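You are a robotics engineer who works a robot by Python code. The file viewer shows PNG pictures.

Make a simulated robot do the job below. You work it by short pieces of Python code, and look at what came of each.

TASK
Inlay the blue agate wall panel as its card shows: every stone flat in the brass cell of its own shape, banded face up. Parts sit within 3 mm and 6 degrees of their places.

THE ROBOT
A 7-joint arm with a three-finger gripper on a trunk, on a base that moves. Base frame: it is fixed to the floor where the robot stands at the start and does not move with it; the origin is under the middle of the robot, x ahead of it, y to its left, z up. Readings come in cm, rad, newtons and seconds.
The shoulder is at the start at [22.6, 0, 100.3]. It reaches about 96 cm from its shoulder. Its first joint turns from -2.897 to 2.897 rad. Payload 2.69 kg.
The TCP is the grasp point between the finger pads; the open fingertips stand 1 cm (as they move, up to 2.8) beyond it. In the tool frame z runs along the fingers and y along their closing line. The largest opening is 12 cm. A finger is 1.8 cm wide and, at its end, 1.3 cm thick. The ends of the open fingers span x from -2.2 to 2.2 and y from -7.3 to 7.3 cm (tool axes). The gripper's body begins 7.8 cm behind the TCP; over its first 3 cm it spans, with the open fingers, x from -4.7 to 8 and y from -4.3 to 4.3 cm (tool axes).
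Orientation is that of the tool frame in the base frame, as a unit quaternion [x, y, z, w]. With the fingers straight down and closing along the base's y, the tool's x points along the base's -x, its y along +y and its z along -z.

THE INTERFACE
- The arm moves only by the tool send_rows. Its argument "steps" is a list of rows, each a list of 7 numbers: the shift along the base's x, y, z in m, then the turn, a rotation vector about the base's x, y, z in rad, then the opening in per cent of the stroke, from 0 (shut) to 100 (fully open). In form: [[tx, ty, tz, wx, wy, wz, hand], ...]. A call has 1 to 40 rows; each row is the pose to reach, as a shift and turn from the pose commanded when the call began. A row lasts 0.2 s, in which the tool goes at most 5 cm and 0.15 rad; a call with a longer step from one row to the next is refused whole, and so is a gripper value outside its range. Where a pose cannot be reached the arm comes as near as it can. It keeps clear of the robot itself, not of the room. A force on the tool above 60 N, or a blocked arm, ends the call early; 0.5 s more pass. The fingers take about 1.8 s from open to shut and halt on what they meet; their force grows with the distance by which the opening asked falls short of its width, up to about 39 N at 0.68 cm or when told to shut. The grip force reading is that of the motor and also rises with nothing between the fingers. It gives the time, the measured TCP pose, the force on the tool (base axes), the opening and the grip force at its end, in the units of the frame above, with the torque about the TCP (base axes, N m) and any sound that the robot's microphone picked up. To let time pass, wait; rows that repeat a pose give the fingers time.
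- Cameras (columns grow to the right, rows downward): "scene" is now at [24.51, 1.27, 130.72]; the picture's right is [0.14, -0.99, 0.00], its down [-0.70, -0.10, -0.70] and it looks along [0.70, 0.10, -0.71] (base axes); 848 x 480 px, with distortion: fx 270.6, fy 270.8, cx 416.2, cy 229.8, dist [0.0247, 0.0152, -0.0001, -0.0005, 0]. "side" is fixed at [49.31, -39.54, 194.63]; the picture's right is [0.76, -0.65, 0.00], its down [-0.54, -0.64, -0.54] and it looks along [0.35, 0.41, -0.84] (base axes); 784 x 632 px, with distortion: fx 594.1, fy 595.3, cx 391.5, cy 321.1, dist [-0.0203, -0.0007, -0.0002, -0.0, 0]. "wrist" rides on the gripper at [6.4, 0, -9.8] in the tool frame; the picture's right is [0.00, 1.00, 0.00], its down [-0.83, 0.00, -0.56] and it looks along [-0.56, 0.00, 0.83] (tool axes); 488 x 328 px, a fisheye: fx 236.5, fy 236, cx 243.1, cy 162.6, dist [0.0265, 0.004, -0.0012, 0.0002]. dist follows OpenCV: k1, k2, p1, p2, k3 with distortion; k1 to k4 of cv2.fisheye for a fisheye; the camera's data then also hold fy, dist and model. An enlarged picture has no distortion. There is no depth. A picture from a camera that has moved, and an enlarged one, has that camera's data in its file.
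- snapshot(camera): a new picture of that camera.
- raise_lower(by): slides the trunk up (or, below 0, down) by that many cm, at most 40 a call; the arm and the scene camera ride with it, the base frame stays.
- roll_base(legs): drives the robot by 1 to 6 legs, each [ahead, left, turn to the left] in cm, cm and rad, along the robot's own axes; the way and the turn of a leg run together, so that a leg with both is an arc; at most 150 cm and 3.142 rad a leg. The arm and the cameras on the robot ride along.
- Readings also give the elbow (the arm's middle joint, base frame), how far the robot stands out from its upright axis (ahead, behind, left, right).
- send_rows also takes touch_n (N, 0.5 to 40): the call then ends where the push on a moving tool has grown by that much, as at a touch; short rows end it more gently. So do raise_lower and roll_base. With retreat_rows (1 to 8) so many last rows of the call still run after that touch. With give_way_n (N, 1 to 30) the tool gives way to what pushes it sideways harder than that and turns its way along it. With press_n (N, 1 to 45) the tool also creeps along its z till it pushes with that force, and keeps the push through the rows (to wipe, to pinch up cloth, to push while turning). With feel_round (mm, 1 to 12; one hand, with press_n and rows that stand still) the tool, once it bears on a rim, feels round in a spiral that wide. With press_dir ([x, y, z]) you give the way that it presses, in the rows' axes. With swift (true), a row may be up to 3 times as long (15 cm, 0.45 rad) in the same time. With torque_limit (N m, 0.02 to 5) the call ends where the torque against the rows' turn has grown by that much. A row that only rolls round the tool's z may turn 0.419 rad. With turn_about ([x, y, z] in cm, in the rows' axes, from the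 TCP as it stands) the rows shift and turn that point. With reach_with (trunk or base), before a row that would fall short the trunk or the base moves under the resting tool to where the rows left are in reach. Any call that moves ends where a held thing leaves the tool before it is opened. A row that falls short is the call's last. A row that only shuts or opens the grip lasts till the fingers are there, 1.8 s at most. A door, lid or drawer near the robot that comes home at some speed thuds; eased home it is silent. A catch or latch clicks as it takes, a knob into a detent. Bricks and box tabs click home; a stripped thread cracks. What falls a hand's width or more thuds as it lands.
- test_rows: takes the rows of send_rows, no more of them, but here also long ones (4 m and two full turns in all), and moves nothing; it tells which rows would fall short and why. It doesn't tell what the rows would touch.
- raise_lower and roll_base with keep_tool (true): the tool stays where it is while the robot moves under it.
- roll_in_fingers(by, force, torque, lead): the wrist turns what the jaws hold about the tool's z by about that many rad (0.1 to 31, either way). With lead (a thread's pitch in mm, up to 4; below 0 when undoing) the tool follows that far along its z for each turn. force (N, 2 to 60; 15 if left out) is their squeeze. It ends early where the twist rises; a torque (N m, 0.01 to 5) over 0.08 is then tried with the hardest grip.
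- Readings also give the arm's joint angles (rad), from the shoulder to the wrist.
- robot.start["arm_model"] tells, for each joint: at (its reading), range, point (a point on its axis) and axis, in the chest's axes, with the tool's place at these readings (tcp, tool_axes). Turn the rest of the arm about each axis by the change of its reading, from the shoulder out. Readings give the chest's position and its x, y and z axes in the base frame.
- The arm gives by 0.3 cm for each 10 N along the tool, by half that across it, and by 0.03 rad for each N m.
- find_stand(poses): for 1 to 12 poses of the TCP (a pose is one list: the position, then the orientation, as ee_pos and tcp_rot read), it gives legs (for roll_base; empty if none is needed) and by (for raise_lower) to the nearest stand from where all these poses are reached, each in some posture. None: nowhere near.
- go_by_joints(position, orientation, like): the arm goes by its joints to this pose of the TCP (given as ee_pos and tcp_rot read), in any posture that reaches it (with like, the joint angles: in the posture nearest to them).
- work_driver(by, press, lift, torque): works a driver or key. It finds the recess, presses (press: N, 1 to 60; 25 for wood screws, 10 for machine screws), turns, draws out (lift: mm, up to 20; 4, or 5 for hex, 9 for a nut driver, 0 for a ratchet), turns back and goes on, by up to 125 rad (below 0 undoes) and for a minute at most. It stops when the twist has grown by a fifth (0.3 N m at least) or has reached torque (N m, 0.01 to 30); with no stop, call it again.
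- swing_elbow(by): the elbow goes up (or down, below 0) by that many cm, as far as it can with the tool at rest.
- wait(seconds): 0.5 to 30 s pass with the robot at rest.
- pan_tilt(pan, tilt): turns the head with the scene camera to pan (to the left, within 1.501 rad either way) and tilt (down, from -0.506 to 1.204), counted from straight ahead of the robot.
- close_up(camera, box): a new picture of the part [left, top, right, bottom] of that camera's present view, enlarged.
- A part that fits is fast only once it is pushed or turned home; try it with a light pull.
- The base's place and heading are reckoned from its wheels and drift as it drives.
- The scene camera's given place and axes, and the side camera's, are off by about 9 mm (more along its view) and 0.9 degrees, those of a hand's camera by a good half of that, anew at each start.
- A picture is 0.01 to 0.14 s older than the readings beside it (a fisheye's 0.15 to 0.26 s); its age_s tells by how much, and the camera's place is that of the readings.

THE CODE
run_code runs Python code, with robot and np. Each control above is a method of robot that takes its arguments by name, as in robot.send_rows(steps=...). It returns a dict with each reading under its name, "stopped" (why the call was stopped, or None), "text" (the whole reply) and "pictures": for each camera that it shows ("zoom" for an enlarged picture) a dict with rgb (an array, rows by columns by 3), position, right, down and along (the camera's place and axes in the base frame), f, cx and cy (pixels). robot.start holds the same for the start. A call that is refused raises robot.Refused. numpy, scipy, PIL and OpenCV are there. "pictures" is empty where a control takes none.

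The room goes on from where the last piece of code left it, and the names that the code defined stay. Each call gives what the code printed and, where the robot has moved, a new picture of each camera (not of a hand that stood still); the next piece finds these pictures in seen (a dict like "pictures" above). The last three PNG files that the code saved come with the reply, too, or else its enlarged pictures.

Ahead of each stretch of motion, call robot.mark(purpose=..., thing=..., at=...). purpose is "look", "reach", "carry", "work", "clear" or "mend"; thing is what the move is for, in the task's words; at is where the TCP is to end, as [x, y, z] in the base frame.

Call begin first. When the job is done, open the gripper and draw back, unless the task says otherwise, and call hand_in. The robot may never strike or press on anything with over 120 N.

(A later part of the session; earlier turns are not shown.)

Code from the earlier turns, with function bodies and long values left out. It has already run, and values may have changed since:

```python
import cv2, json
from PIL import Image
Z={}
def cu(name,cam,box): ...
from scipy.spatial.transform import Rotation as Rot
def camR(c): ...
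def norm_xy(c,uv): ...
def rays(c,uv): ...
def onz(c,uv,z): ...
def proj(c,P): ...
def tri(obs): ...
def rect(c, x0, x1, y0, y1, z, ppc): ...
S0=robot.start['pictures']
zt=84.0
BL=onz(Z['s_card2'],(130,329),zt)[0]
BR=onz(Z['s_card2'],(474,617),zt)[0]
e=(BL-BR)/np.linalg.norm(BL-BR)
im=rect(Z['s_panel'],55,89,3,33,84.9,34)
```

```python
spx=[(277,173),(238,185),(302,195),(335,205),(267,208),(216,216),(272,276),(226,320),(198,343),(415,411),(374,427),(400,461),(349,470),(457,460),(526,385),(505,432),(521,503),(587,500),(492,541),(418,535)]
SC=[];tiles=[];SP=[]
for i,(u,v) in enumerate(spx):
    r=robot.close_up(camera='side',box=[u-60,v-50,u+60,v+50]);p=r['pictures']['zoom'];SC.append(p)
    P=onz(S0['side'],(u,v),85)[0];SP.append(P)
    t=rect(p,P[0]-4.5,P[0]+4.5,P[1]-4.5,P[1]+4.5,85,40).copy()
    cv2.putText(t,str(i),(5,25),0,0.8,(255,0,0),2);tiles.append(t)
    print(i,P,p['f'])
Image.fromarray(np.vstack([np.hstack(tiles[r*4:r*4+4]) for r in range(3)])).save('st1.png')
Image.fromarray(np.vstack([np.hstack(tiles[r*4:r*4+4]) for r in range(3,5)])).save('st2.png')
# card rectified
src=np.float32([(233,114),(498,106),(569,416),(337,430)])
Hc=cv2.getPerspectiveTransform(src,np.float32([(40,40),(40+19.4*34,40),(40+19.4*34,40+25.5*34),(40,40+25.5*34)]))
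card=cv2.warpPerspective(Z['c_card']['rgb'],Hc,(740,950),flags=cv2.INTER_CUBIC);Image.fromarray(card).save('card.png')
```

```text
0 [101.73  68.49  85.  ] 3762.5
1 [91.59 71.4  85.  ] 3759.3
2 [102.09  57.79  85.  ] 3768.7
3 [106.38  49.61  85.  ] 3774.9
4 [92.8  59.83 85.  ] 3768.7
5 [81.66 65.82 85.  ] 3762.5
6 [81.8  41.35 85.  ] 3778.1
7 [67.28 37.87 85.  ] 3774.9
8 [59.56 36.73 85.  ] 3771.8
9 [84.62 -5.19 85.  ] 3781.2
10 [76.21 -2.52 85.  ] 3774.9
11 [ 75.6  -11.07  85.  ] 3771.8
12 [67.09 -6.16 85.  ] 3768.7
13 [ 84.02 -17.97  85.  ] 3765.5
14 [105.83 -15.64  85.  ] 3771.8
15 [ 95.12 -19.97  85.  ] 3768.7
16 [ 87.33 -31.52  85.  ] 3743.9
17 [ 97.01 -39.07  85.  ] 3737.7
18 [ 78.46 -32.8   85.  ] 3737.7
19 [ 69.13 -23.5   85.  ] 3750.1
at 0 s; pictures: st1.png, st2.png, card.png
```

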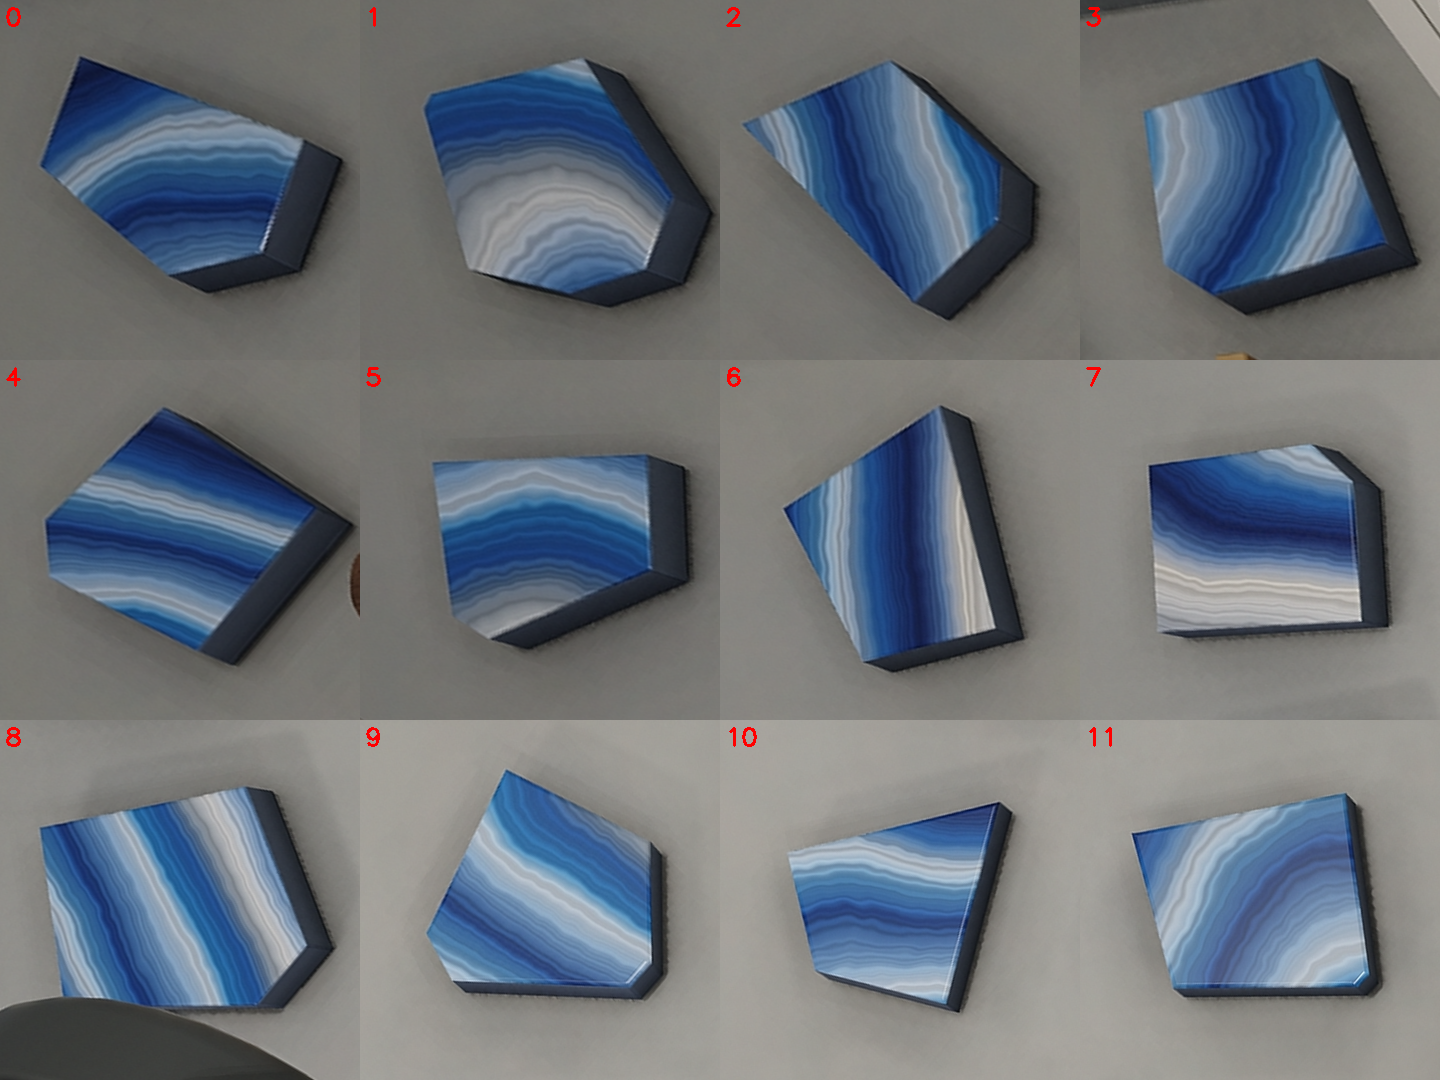

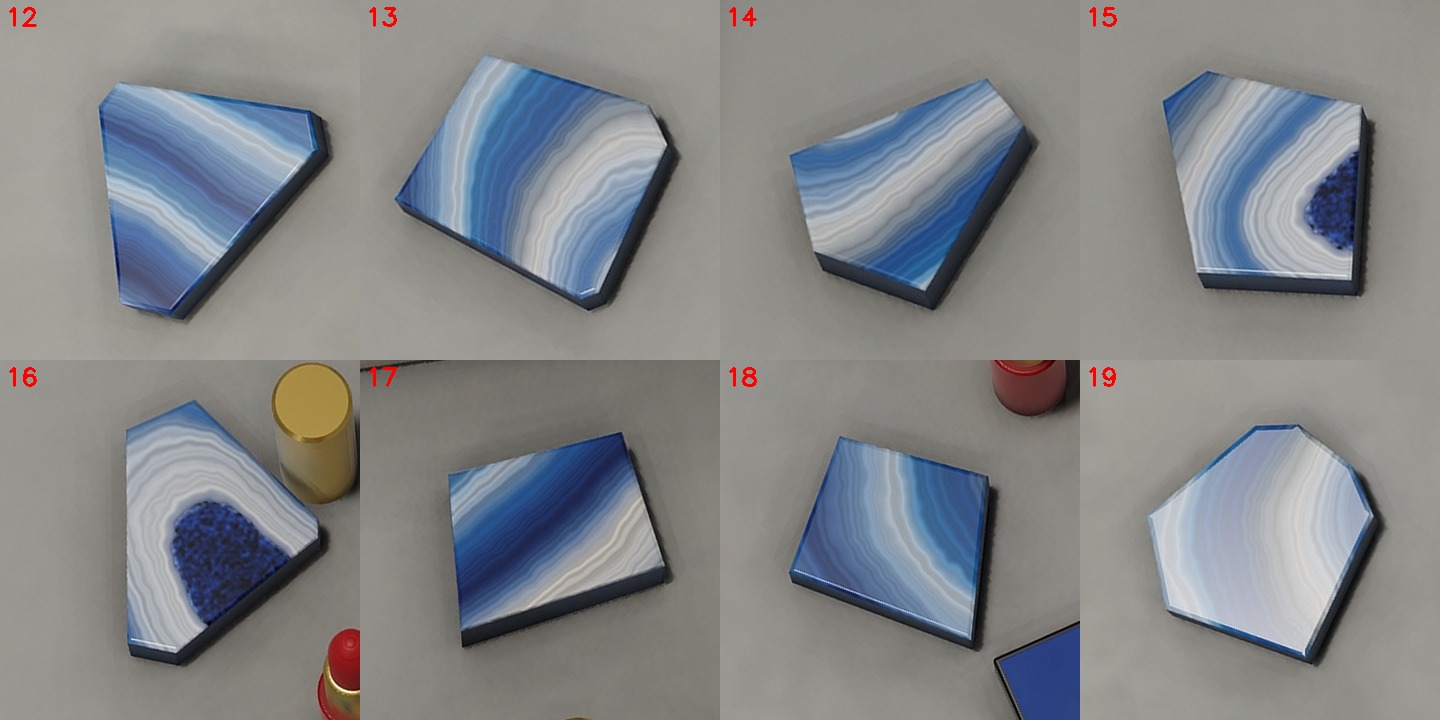

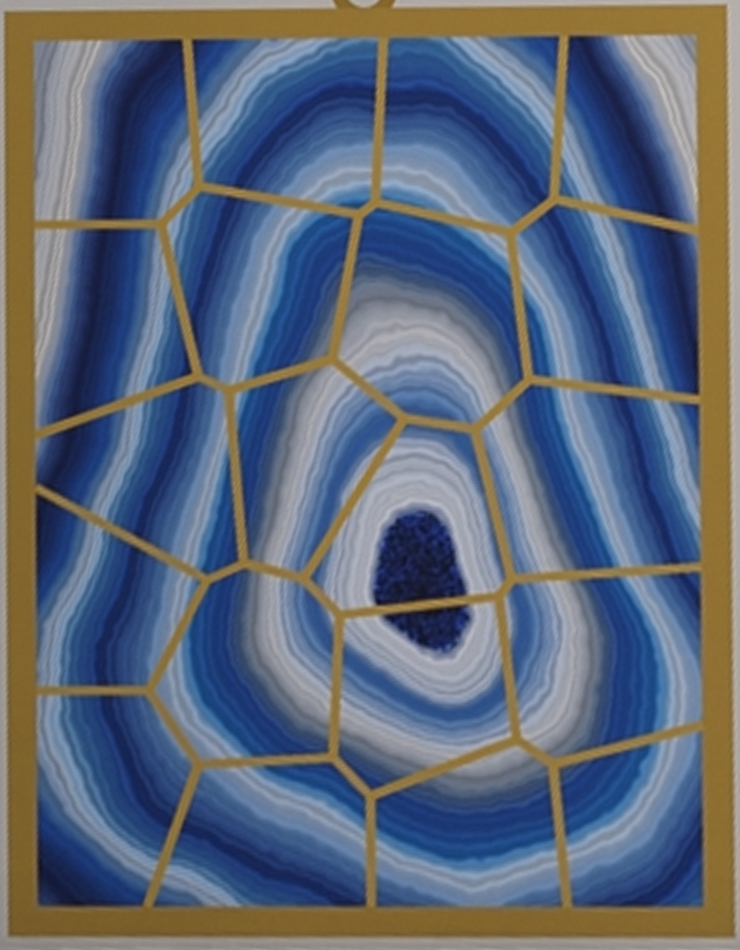

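```python
raw={0:[(80,56),(305,140),(261,252),(169,275),(41,165)],
1:[(430,95),(584,57),(674,203),(647,270),(574,292),(470,269),(424,107)],
2:[(743,123),(890,60),(1001,165),(998,222),(913,302)],
3:[(1143,110),(1317,58),(1387,243),(1213,293),(1164,263)],
4:[(163,407),(316,507),(201,650),(49,576),(46,520)],
5:[(432,462),(648,454),(652,567),(492,638),(453,617)],
6:[(784,508),(940,405),(996,628),(864,661)],
7:[(1149,465),(1311,444),(1353,481),(1362,620),(1157,632)],
8:[(40,828),(249,786),(307,944),(257,1005),(64,1005)],
9:[(506,769),(650,842),(652,962),(630,985),(453,981),(426,932)],
10:[(788,852),(1000,802),(946,1004),(815,970)],
11:[(1132,833),(1346,793),(1367,973),(1355,987),(1173,987)],
12:[(120,82),(312,111),(318,149),(174,313),(120,304),(99,105)],
13:[(486,55),(650,103),(668,146),(599,293),(581,299),(395,199)],
14:[(790,155),(987,78),(1024,127),(925,291),(813,251)],
15:[(1163,101),(1207,71),(1362,105),(1351,279),(1196,272)],
16:[(126,430),(195,400),(318,519),(318,537),(178,651),(128,643)],
17:[(448,474),(622,432),(664,566),(461,632)],
18:[(839,436),(988,476),(971,641),(791,571)],
19:[(1255,426),(1299,425),(1348,465),(1373,514),(1309,657),(1166,609),(1148,515)]}
def area(p): return 0.5*np.sum(p[:,0]*np.roll(p[:,1],-1)-p[:,1]*np.roll(p[:,0],-1))
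def ccw(p): p=np.asarray(p,float); return p if area(p)>0 else p[::-1].copy()
def cent(p):
    q=np.roll(p,-1,0);w=p[:,0]*q[:,1]-p[:,1]*q[:,0];return ((p+q)*w[:,None]).sum(0)/(3*w.sum())
ST={}
for i,v in raw.items():
    v=np.array(v,float)%360
    ST[i]=ccw(np.c_[SP[i][0]+4.5-v[:,1]/40,SP[i][1]+4.5-v[:,0]/40])
Vp=dict(TL=(91,201),TR=(745,100),BR=(874,958),BL=(223,1057),T1=(244,178),T2=(442,148),T3=(621,120),A1=(276,320),A2=(244,364),B1=(455,312),B2=(441,325),C1=(634,282),C2=(597,321),L1=(118,383),R1=(775,293),D1=(303,510),D2=(337,520),E=(436,474),F=(516,521),G=(590,522),H=(634,464),R2=(801,460),L2=(150,592),L3=(158,647),I1=(340,711),I2=(375,688),J1=(440,696),J2=(479,726),K1=(645,664),K2=(637,684),R3=(826,627),L4=(190,847),M=(301,829),N=(359,895),O1=(492,868),O2=(537,900),P1=(673,823),P2=(714,842),R4=(849,785),U1=(329,1041),U2=(552,1006),U3=(746,976))
V={k:np.array([89-v[1]/34,33-v[0]/34]) for k,v in Vp.items()}
cells=['TL T1 A1 A2 L1','T1 T2 B1 B2 A1','T2 T3 C1 C2 B1','T3 TR R1 C1',
'L1 A2 D1 L2','A2 A1 B2 E D2 D1','B2 B1 C2 H G F E','C2 C1 R1 R2 H',
'L2 D1 D2 I2 I1 L3','D2 E F J1 I2','F G K1 K2 J2 J1','G H R2 R3 K1',
'L3 I1 M L4','I1 I2 J1 J2 O1 N M','J2 K2 P1 O2 O1','K2 K1 R3 R4 P2 P1',
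'L4 M N U1 BL','N O1 O2 U2 U1','O2 P1 P2 U3 U2','P2 R4 BR U3']
cells=[c.split()[::-1] for c in cells]
CP=[np.array([V[k] for k in c]) for c in cells]
print([round(area(c),1) for c in CP])
def R2(a): return np.array([[np.cos(a),-np.sin(a)],[np.sin(a),np.cos(a)]])
angs=np.radians(np.arange(360));Dn=np.c_[np.cos(angs),np.sin(angs)]
def supp(p): return ((p-cent(p))@Dn.T).max(0)
cost=np.zeros((20,20));best=np.zeros((20,20))
for i in range(20):
    s=supp(ST[i])
    for j in range(20):
        c=supp(CP[j])
        e=[np.sqrt(np.mean((c-np.roll(s,k)-0.25)**2)) for k in range(360)]
        cost[i,j]=min(e);best[i,j]=np.argmin(e)
from scipy.optimize import linear_sum_assignment,least_squares
ri,ci=linear_sum_assignment(cost)
M={}
for i,j in zip(ri,ci):
    M[int(i)]=int(j);print(i,'->',j,'rot',(best[i,j]+180)%360-180,'cost %.3f next %.3f'%(cost[i,j],np.sort(np.delete(cost[i],j))[0]),len(ST[i]),len(CP[j]))
```

```text
[np.float64(25.0), np.float64(26.3), np.float64(28.1), np.float64(20.4), np.float64(23.4), np.float64(26.2), np.float64(29.6), np.float64(26.1), np.float64(24.4), np.float64(21.8), np.float64(23.4), np.float64(32.0), np.float64(20.2), np.float64(25.7), np.float64(24.9), np.float64(28.2), np.float64(24.8), np.float64(24.1), np.float64(22.6), np.float64(18.4)]
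0 -> 16 rot 119.0 cost 0.067 next 0.262 5 5
1 -> 6 rot -18.0 cost 0.049 next 0.201 7 7
2 -> 17 rot 55.0 cost 0.043 next 0.284 5 5
3 -> 2 rot 78.0 cost 0.037 next 0.185 5 5
4 -> 7 rot -49.0 cost 0.084 next 0.148 5 5
5 -> 18 rot -174.0 cost 0.055 next 0.247 5 5
6 -> 4 rot 175.0 cost 0.035 next 0.243 4 4
7 -> 0 rot -85.0 cost 0.050 next 0.170 5 5
8 -> 11 rot -179.0 cost 0.087 next 0.349 5 5
9 -> 5 rot -66.0 cost 0.029 next 0.257 6 6
10 -> 12 rot 86.0 cost 0.043 next 0.279 4 4
11 -> 1 rot -2.0 cost 0.036 next 0.204 5 5
12 -> 8 rot -68.0 cost 0.050 next 0.200 6 6
13 -> 15 rot -140.0 cost 0.086 next 0.210 6 6
14 -> 9 rot -136.0 cost 0.036 next 0.244 5 5
15 -> 14 rot 108.0 cost 0.037 next 0.159 5 5
16 -> 10 rot -24.0 cost 0.032 next 0.175 6 6
17 -> 3 rot 81.0 cost 0.084 next 0.228 4 4
18 -> 19 rot 119.0 cost 0.112 next 0.299 4 4
19 -> 13 rot 30.0 cost 0.039 next 0.238 7 7
at 0 s; pictures: none, as the robot has not moved
```

```python
def edges(p):
    q=np.roll(p,-1,0);t=q-p;L=np.linalg.norm(t,axis=1);t=t/L[:,None];n=np.c_[t[:,1],-t[:,0]];return t,n,L
FIT={}
frameV={'TL','TR','BR','BL','T1','T2','T3','L1','L2','L3','L4','R1','R2','R3','R4','U1','U2','U3'}
for i in range(20):
    j=M[i];s=ST[i]-cent(ST[i]);c=CP[j];a0=np.radians(best[i,j])
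    s0=s@R2(a0).T+cent(c)
    k=min(range(len(s)),key=lambda k:np.sum((np.roll(s0,-k,0)-c)**2))
    ST[i]=np.roll(ST[i],-k,0);s=np.roll(s,-k,0)
    t,n,L=edges(c)
    isf=np.array([cells[j][m] in frameV and cells[j][(m+1)%len(c)] in frameV for m in range(len(c))])
    def gaps(x):
        q=s@R2(x[2]).T+x[:2]
        return np.c_[((c-q)*n).sum(1),((c-np.roll(q,-1,0))*n).sum(1)]
    def res(x): return ((gaps(x)-np.where(isf,x[3]-0.1,x[3])[:,None])*np.sqrt(np.minimum(L,3)/3)[:,None]).ravel()
    o=least_squares(res,[*cent(c),a0,0.2]);FIT[i]=o.x
    print(i,j,'rot %.1f gap %.3f'%(np.degrees(o.x[2]),o.x[3]),[('F' if f else '')+'%.2f'%g for f,g in zip(isf,gaps(o.x).mean(1))])
ppc=34;H=34*ppc;W=30*ppc
comp=rect(Z['s_panel'],55,89,3,33,84.9,34).copy()
X,Y=np.meshgrid(89-np.arange(H)/ppc,33-np.arange(W)/ppc,indexing='ij')
for i in range(20):
    x=FIT[i];q=(ST[i]-cent(ST[i]))@R2(x[2]).T+x[:2]
    m=np.zeros((H,W),np.uint8);cv2.fillPoly(m,[np.round(np.c_[(33-q[:,1])*ppc,(89-q[:,0])*ppc]).astype(np.int32)],1);m=m>0
    P=(np.c_[X[m],Y[m]]-x[:2])@R2(x[2])+cent(ST[i])
    uv=proj(SC[i],np.c_[P,np.full(len(P),85)]).round().astype(int)
    comp[m]=SC[i]['rgb'][uv[:,1],uv[:,0]]
    cv2.putText(comp,'%d'%i,(int((33-x[1])*ppc)-10,int((89-x[0])*ppc)+8),0,0.8,(255,0,0),2)
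Image.fromarray(comp).save('comp.png')
```

```text
0 16 rot 119.2 gap 0.211 ['F0.11', '0.20', '0.23', '0.20', 'F0.12']
1 6 rot 342.6 gap 0.204 ['0.24', '0.19', '0.15', '0.25', '0.19', '0.16', '0.21']
2 17 rot 55.2 gap 0.215 ['F0.12', '0.21', '0.21', '0.22', '0.21']
3 2 rot 78.3 gap 0.212 ['0.21', '0.23', '0.20', 'F0.12', '0.21']
4 7 rot 311.1 gap 0.172 ['0.16', 'F0.08', '0.17', '0.15', '0.19']
5 18 rot 186.1 gap 0.198 ['F0.11', '0.19', '0.19', '0.22', '0.18']
6 4 rot 174.6 gap 0.220 ['0.20', '0.24', '0.20', 'F0.14']
7 0 rot 275.2 gap 0.225 ['0.20', '0.23', '0.24', 'F0.11', 'F0.15']
8 11 rot 180.8 gap 0.177 ['0.23', 'F0.02', '0.22', '0.17', '0.13']
9 5 rot 294.2 gap 0.217 ['0.21', '0.21', '0.22', '0.22', '0.21', '0.22']
10 12 rot 85.9 gap 0.208 ['0.20', '0.22', '0.20', 'F0.11']
11 1 rot 358.0 gap 0.216 ['0.21', '0.25', '0.21', 'F0.11', '0.22']
12 8 rot 291.9 gap 0.211 ['0.20', '0.17', '0.23', '0.21', '0.19', 'F0.16']
13 15 rot 219.9 gap 0.180 ['0.17', '0.22', 'F0.04', '0.21', '0.18', '0.15']
14 9 rot 224.7 gap 0.204 ['0.18', '0.21', '0.21', '0.19', '0.22']
15 14 rot 108.0 gap 0.211 ['0.20', '0.20', '0.23', '0.19', '0.23']
16 10 rot 335.7 gap 0.206 ['0.23', '0.20', '0.19', '0.21', '0.21', '0.20']
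17 3 rot 80.9 gap 0.186 ['0.23', 'F0.05', 'F0.13', '0.14']
18 19 rot 118.8 gap 0.162 ['F0.08', 'F0.04', '0.18', '0.14']
19 13 rot 30.3 gap 0.208 ['0.20', '0.23', '0.18', '0.24', '0.21', '0.23', '0.20']
at 0 s; pictures: comp.png
```

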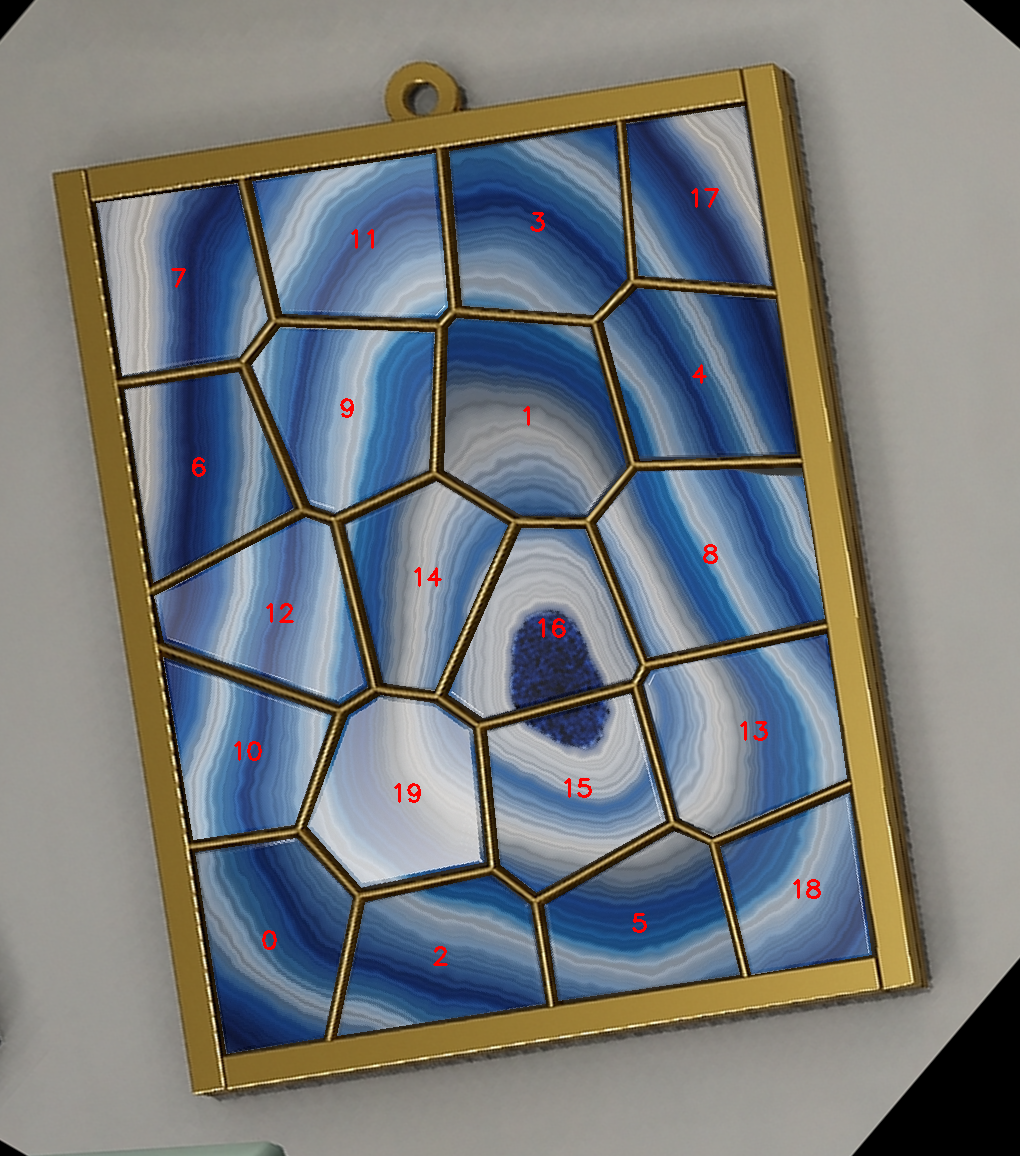

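```python
r=robot.test_rows(steps=[[0.25,0.0,-0.10,0,0,0,60],[0.31,0.115,-0.16,0,0,0.5,60]])
print({k:v for k,v in r.items() if k!='pictures'})
def quat(psi): return (Rot.from_euler('z',psi)*Rot.from_quat([0,1,0,0])).as_quat()
r=robot.find_stand(poses=[[101.7,68.5,87.5,*quat(0)],[61,10,87.5,*quat(0)]])
print({k:v for k,v in r.items() if k!='pictures'})
cu('s_arm','side',[0,315,320,632]);cu('c_arm','scene',[560,60,848,340])
print('low shelf',onz(Z['c_low'],[(140,296),(715,296)],20),'mid',onz(Z['c_low'],[(70,234),(797,234)],50))
```

```text
{'stopped': None, 'text': 'every row is in reach', 'every row is in reach': ''}
{'stopped': None, 'text': 'legs: [[22.5, 37.5, 0.0], [0.0, 0.0, 0.262]]\nby: 0.0', 'legs': [[22.5, 37.5, 0.0], [0.0, 0.0, 0.262]], 'by': 0.0}
s_arm 1.98 times; it has an f, cx and cy of its own 1176.5 800.9 11.9 (636, 784, 3)
c_arm 1.75 times; it has an f, cx and cy of its own 474.6 95.7 291.1 (482, 848, 3)
low shelf [[ 51.58  63.08  20.  ]
 [ 69.37 -61.71  20.  ]] mid [[ 52.01  63.8   50.  ]
 [ 69.96 -62.1   50.  ]]
at 0 s; pictures: scene, wrist, side, 041_zoom.png, 042_zoom.png
```

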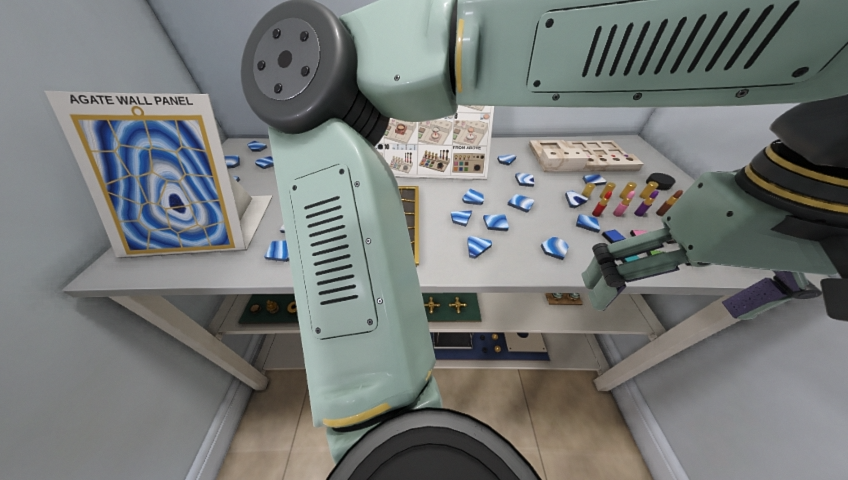

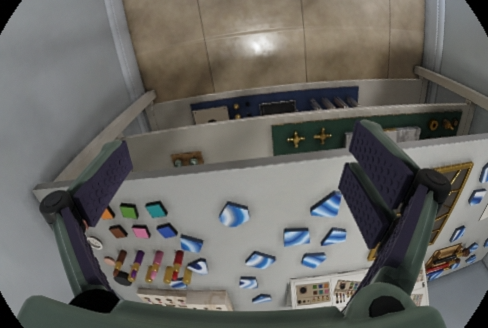

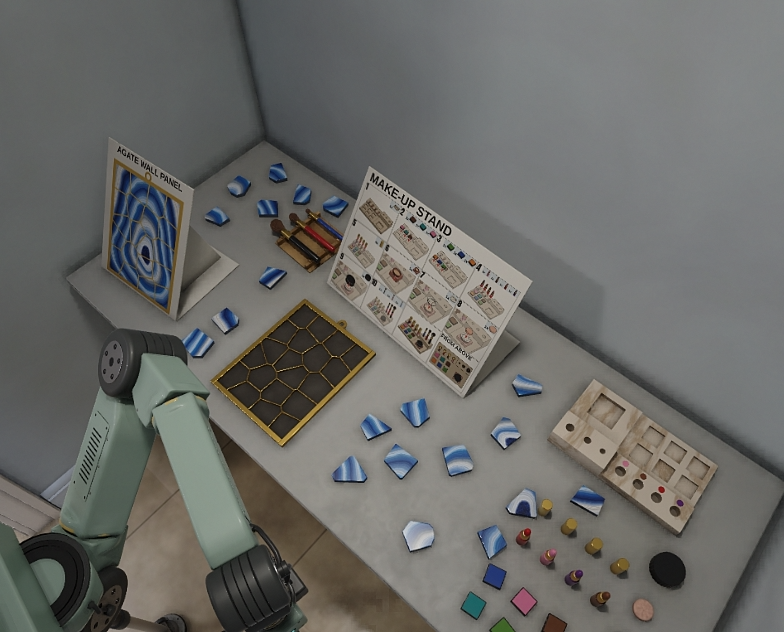

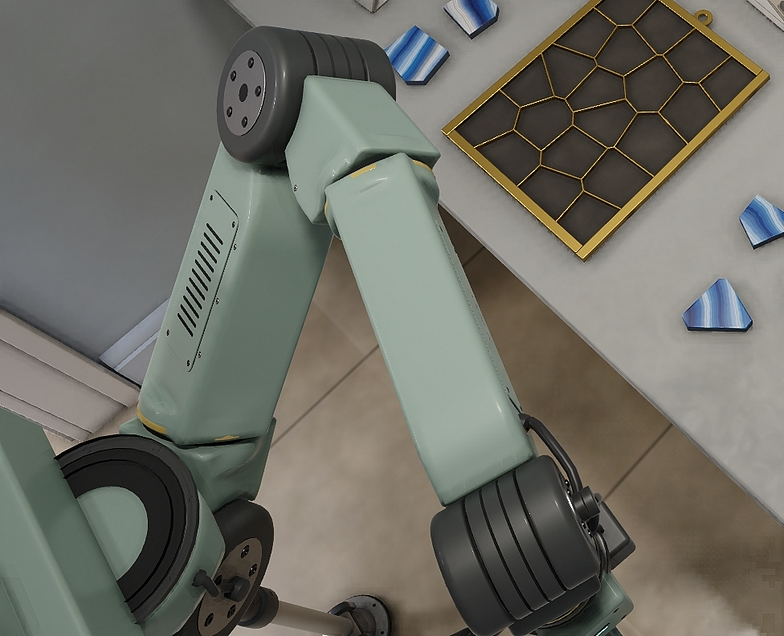

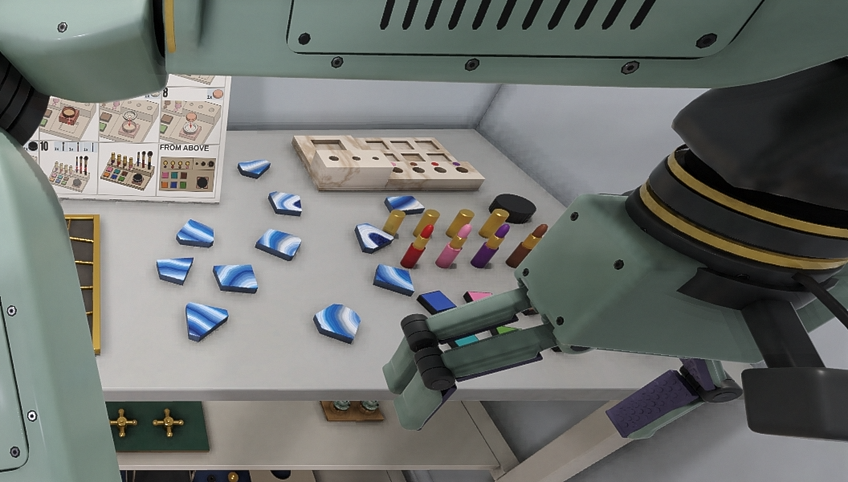

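```python
Image.fromarray(cv2.resize(Z['s_p1']['rgb'][250:636,250:650],None,fx=3,fy=3,interpolation=cv2.INTER_CUBIC)).save('a.png')
p=cu('c_pan','scene',[385,175,455,275])
Image.fromarray(cv2.resize(p['rgb'][:,250:600],None,fx=2.4,fy=2.4,interpolation=cv2.INTER_CUBIC)).save('b.png')
```

```text
c_pan 4.83 times; it has an f, cx and cy of its own 1306.0 405.7 263.8 (482, 848, 3)
at 0 s; pictures: a.png, b.png
```

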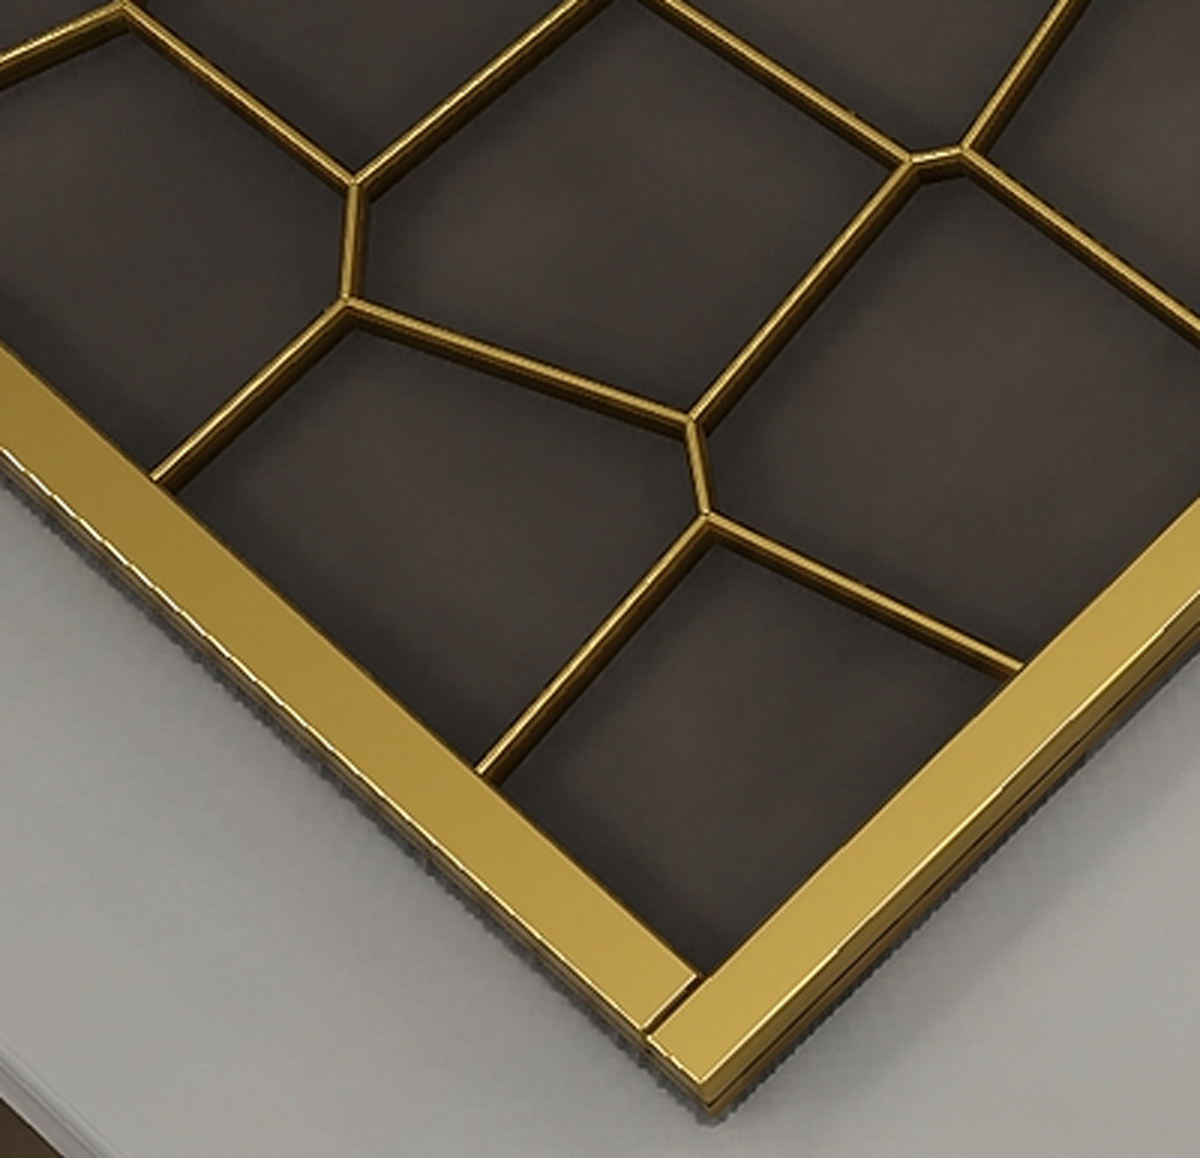

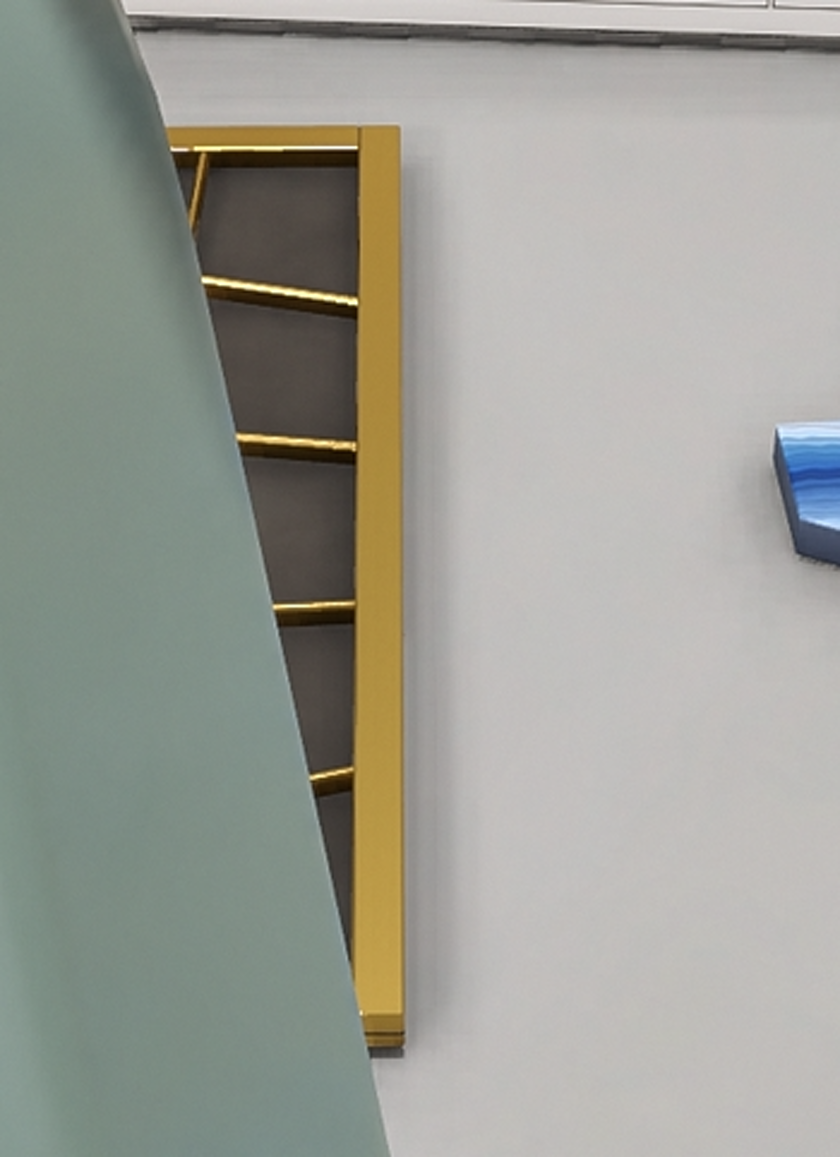

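```python
def enh(p,g=2.5):
    a=p['rgb'].astype(float);m=a.mean();return np.clip((a-m)*g+128,0,255).astype(np.uint8)
p=cu('s_corner','side',[180,0,350,170]);Image.fromarray(enh(p)).save('a.png')
p=cu('c_corner','scene',[120,0,280,170]);Image.fromarray(enh(p)).save('b.png')
p=cu('c_floor','scene',[130,330,330,480]);Image.fromarray(enh(p,1.5)).save('c.png')
```

```text
s_corner 3.70 times; it has an f, cx and cy of its own 2195.5 862.9 1194.2 (636, 784, 3)
c_corner 2.92 times; it has an f, cx and cy of its own 791.4 1028.9 648.3 (482, 848, 3)
c_floor 3.29 times; it has an f, cx and cy of its own 891.2 1010.0 -314.4 (482, 848, 3)
at 0 s; pictures: a.png, b.png, c.png
```

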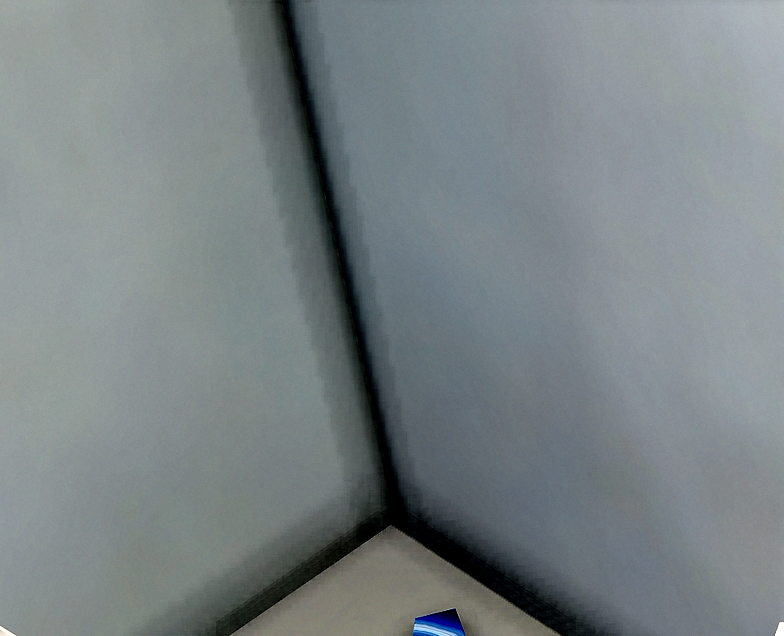

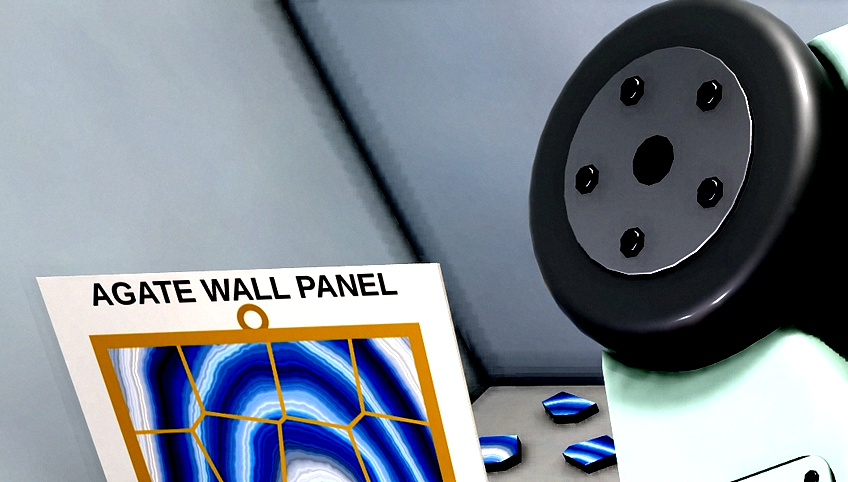

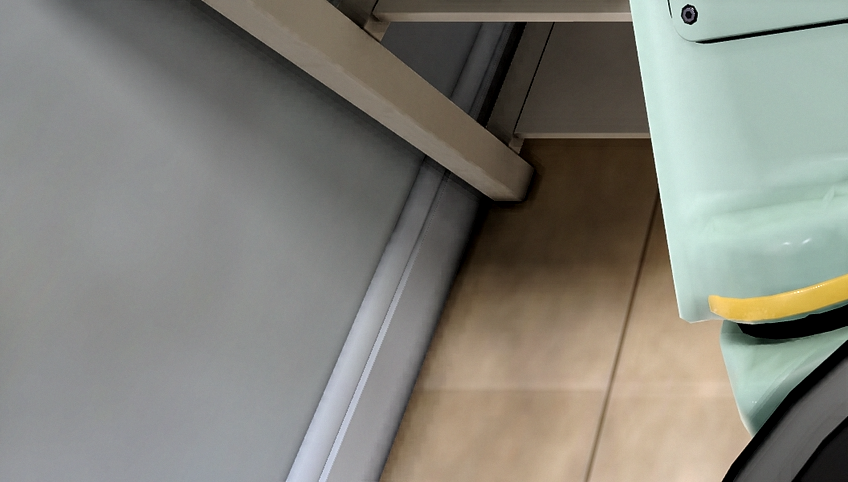

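```python
TA=np.radians(8.2)
def T2(P):
    P=np.atleast_2d(P).astype(float).copy();P[:,:2]=(P[:,:2]-[55,0])@R2(TA);return P
def B2(P):
    P=np.atleast_2d(P).astype(float).copy();P[:,:2]=P[:,:2]@R2(TA).T+[55,0];return P
def plane(c,a,b):
    d=rays(c,[a,b]);n=np.cross(d[0],d[1]);return n/np.linalg.norm(n),c['position']
n1,o1=plane(Z['s_corner'],(281,0),(392,500));n2,o2=plane(Z['c_corner'],(281,0),(424,260))
for z in (84,110):
    xy=np.linalg.solve([n1[:2],n2[:2]],[n1@o1-n1[2]*z,n2@o2-n2[2]*z]);print(z,xy,T2([*xy,z]))
P=tri([(Z['s_corner'],(391,525)),(Z['c_corner'],(487,387))]);print(P,T2(P[0]))
print('skirting',T2(onz(Z['c_floor'],[(485,205),(381,480)],0)),'leg',T2(onz(Z['c_floor'],[(523,202),(495,201)],0)))
print('stones',T2(np.array(SP)))
AM=robot.start['arm_model'];q0=np.array(AM['at']);QR=np.array(AM['range']);AP=np.array(AM['point'],float);AX=np.array(AM['axis'],float);AX/=np.linalg.norm(AX,axis=1)[:,None]
TCP0=np.array(AM['tcp']);TR0=np.array(AM['tool_axes']).T
def rodr(a,t):
    K=np.array([[0,-a[2],a[1]],[a[2],0,-a[0]],[-a[1],a[0],0]]);return np.eye(3)+np.sin(t)*K+(1-np.cos(t))*K@K
def fk(q):
    R=np.eye(3);t=np.zeros(3);pts=[];axs=[];Ts=[]
    for k in range(7):
        pts.append(R@AP[k]+t);axs.append(R@AX[k])
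        Rk=rodr(AX[k],q[k]-q0[k]);t=R@(AP[k]-Rk@AP[k])+t;R=R@Rk;Ts.append((R,t))
    return R@TCP0+t,R@TR0,np.array(pts),np.array(axs),Ts
o=fk(np.zeros(7));print(o[0],o[1],o[2],o[3],sep='\n')
```

```text
84 [105.95  79.62] [[61.78 71.54 84.  ]]
110 [106.97  81.67] [[ 63.09  73.42 110.  ]]
(array([107.05,  82.23,  83.5 ]), [0.55, 0.55]) [[63.24 73.96 83.5 ]]
skirting [[  3.86  74.27   0.  ]
 [-23.04  74.56   0.  ]] leg [[ 4.21 69.43  0.  ]
 [ 4.33 73.15  0.  ]]
stones [[ 56.02  61.13  85.  ]
 [ 46.4   65.45  85.  ]
 [ 54.85  50.49  85.  ]
 [ 57.93  41.77  85.  ]
 [ 45.95  53.83  85.  ]
 [ 35.77  61.34  85.  ]
 [ 32.43  37.1   85.  ]
 [ 17.55  35.73  85.  ]
 [  9.75  35.7   85.  ]
 [ 28.58  -9.37  85.  ]
 [ 20.63  -5.52  85.  ]
 [ 18.81 -13.9   85.  ]
 [ 11.09  -7.82  85.  ]
 [ 26.16 -21.93  85.  ]
 [ 48.08 -22.73  85.  ]
 [ 36.86 -25.48  85.  ]
 [ 27.5  -35.81  85.  ]
 [ 36.   -44.66  85.  ]
 [ 18.54 -35.81  85.  ]
 [ 10.64 -25.27  85.  ]]
[ 10.     0.   -95.55]
[[-1.  0.  0.]
 [ 0.  1.  0.]
 [-0.  0. -1.]]
[[ 10.     0.    10.  ]
 [ 10.     0.     0.  ]
 [ 10.    -0.   -10.79]
 [ 13.53  -0.   -36.  ]
 [ 10.     0.   -47.53]
 [ 10.     0.   -72.01]
 [ 10.    -0.   -79.01]]
[[ 0.  0. -1.]
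 [-0. -1.  0.]
 [ 0. -0. -1.]
 [-0. -1. -0.]
 [ 0.  0. -1.]
 [-0. -1. -0.]
 [ 0.  0. -1.]]
at 0 s; pictures: none, as the robot has not moved
```

```python
def Ry_(t): c,s=np.cos(t),np.sin(t);return np.array([[c,0,s],[0,1,0],[-s,0,c]])
def Rz_(t): c,s=np.cos(t),np.sin(t);return np.array([[c,-s,0],[s,c,0],[0,0,1]])
F0=np.diag([-1.,1,-1])
def frames(q):
    # relative to the shoulder, chest axes
    R3=Rz_(-q[0])@Ry_(-q[1])@Rz_(-q[2]);E=R3@[3.53,0,-36]
    R4=R3@Ry_(-q[3]);Wp=E+R4@[-3.53,0,-36.01]
    R5=R4@Rz_(-q[4]);R7=R5@Ry_(-q[5])@Rz_(-q[6]);Rt=R7@F0
    return R3,E,R4,R5,Wp,Rt,Wp+Rt@[0,0,23.54]
def wrap(a): return (a+np.pi)%(2*np.pi)-np.pi
def ik(P,Rt,q3):
    Wp=P-Rt@[0,0,23.54];d=np.linalg.norm(Wp);Lk=np.hypot(3.53,36)
    if d>2*Lk: return None
    q4=2*np.arccos(d/2/Lk)+2*np.arctan2(3.53,36)
    v=Rz_(-q3)@(np.array([3.53,0,-36])+Ry_(-q4)@[-3.53,0,-36.01])
    h2=Wp[0]**2+Wp[1]**2-v[1]**2
    if h2<0: return None
    hx=np.sqrt(h2);q2=wrap(np.arctan2(Wp[2],hx)-np.arctan2(v[2],v[0]))
    q1=wrap(-(np.arctan2(Wp[1],Wp[0])-np.arctan2(v[1],hx)))
    R4=Rz_(-q1)@Ry_(-q2)@Rz_(-q3)@Ry_(-q4)
    a,b,c=Rot.from_matrix(R4.T@Rt@F0).as_euler('ZYZ')
    return [np.array([q1,q2,q3,q4,wrap(-a+np.pi),b,wrap(-c+np.pi)]),np.array([q1,q2,q3,q4,-a,-b,-c])]
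def inlim(q,m=0.0): return np.all(q>QR[:,0]+m) and np.all(q<QR[:,1]-m)
def Rtool(psi): return Rz_(psi)@F0
fr=frames(q0);print(fr[1],fr[6]);print(ik(fr[6],fr[5],q0[2]),q0)
def boxpts(lo,hi,s=1.5):
    g=[np.linspace(a,b,max(2,int(np.ceil((b-a)/s))+1)) for a,b in zip(lo,hi)]
    P=np.stack(np.meshgrid(*g,indexing='ij'),-1).reshape(-1,3)
    k=(np.isclose(P,lo)|np.isclose(P,hi)).any(1);return P[k]
def cylpts(r,h0,h1,ax):
    a=np.linspace(0,2*np.pi,20,endpoint=False);P=np.array([[r*np.cos(t),r*np.sin(t),h] for t in a for h in np.linspace(h0,h1,7)]+[[0,0,h0],[0,0,h1]])
    return P[:,[0,2,1]] if ax=='y' else P
L_up=boxpts([-4.1,-4.1,-33],[4.1,4.1,-10]);L_el=cylpts(5.1,-6,6,'y');L_br=boxpts([-7.3,-4,-11.5],[1.5,4,-3]);L_fa=boxpts([-3.2,-3.2,3],[3.2,3.2,24.5]);L_wr=cylpts(4.7,-4.8,4.8,'y')
L_h=np.vstack([boxpts([-4.7,-4.5,-14],[5,4.5,-7.8]),boxpts([4,-2.5,-14],[9,2.5,-8]),cylpts(4.7,-21,-14,'z')]);L_f=np.vstack([boxpts([-2.2,-6,-7.8],[2.2,6,-1]),boxpts([-2.2,-4.8,-1],[2.2,4.8,2.6])])
def armpts(q,sh,hd=0,fing=True):
    R3,E,R4,R5,Wp,Rt,P=frames(q)
    parts=[L_up@R3.T,L_el@R3.T+E,L_br@R4.T+E,L_fa@R5.T+Wp,L_wr@R5.T+Wp,L_h@Rt.T+P]+([L_f@Rt.T+P] if fing else [])
    return [p@Rz_(hd).T+sh for p in parts]
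parts=armpts(q0,np.array([22.63,-0.14,100.32]))
cols=[(255,0,0),(0,0,255),(255,0,255),(255,255,0),(0,255,255),(255,128,0),(255,255,255)]
for nm,c in(('a.png',Z['s_arm']),('b.png',Z['c_arm']),('c.png',S0['scene'])):
    im=c['rgb'].copy()
    for p,col in zip(parts,cols):
        if ((p-c['position'])@c['along']).min()<2: continue
        cv2.polylines(im,[cv2.convexHull(np.clip(proj(c,p),-3000,3000).astype(np.int32))],True,col,1)
    Image.fromarray(im).save(nm)
```

```text
[26.46 12.9  21.02] [ 22.1  -22.56   3.24]
[array([-0.56,  2.14,  1.02,  2.12,  0.8 ,  1.66,  1.38]), array([-0.56,  2.14,  1.02,  2.12, -2.34, -1.66, -1.76])] [-0.56  2.14  1.02  2.12  0.81  1.66  1.38]
at 0 s; pictures: a.png, b.png, c.png
```

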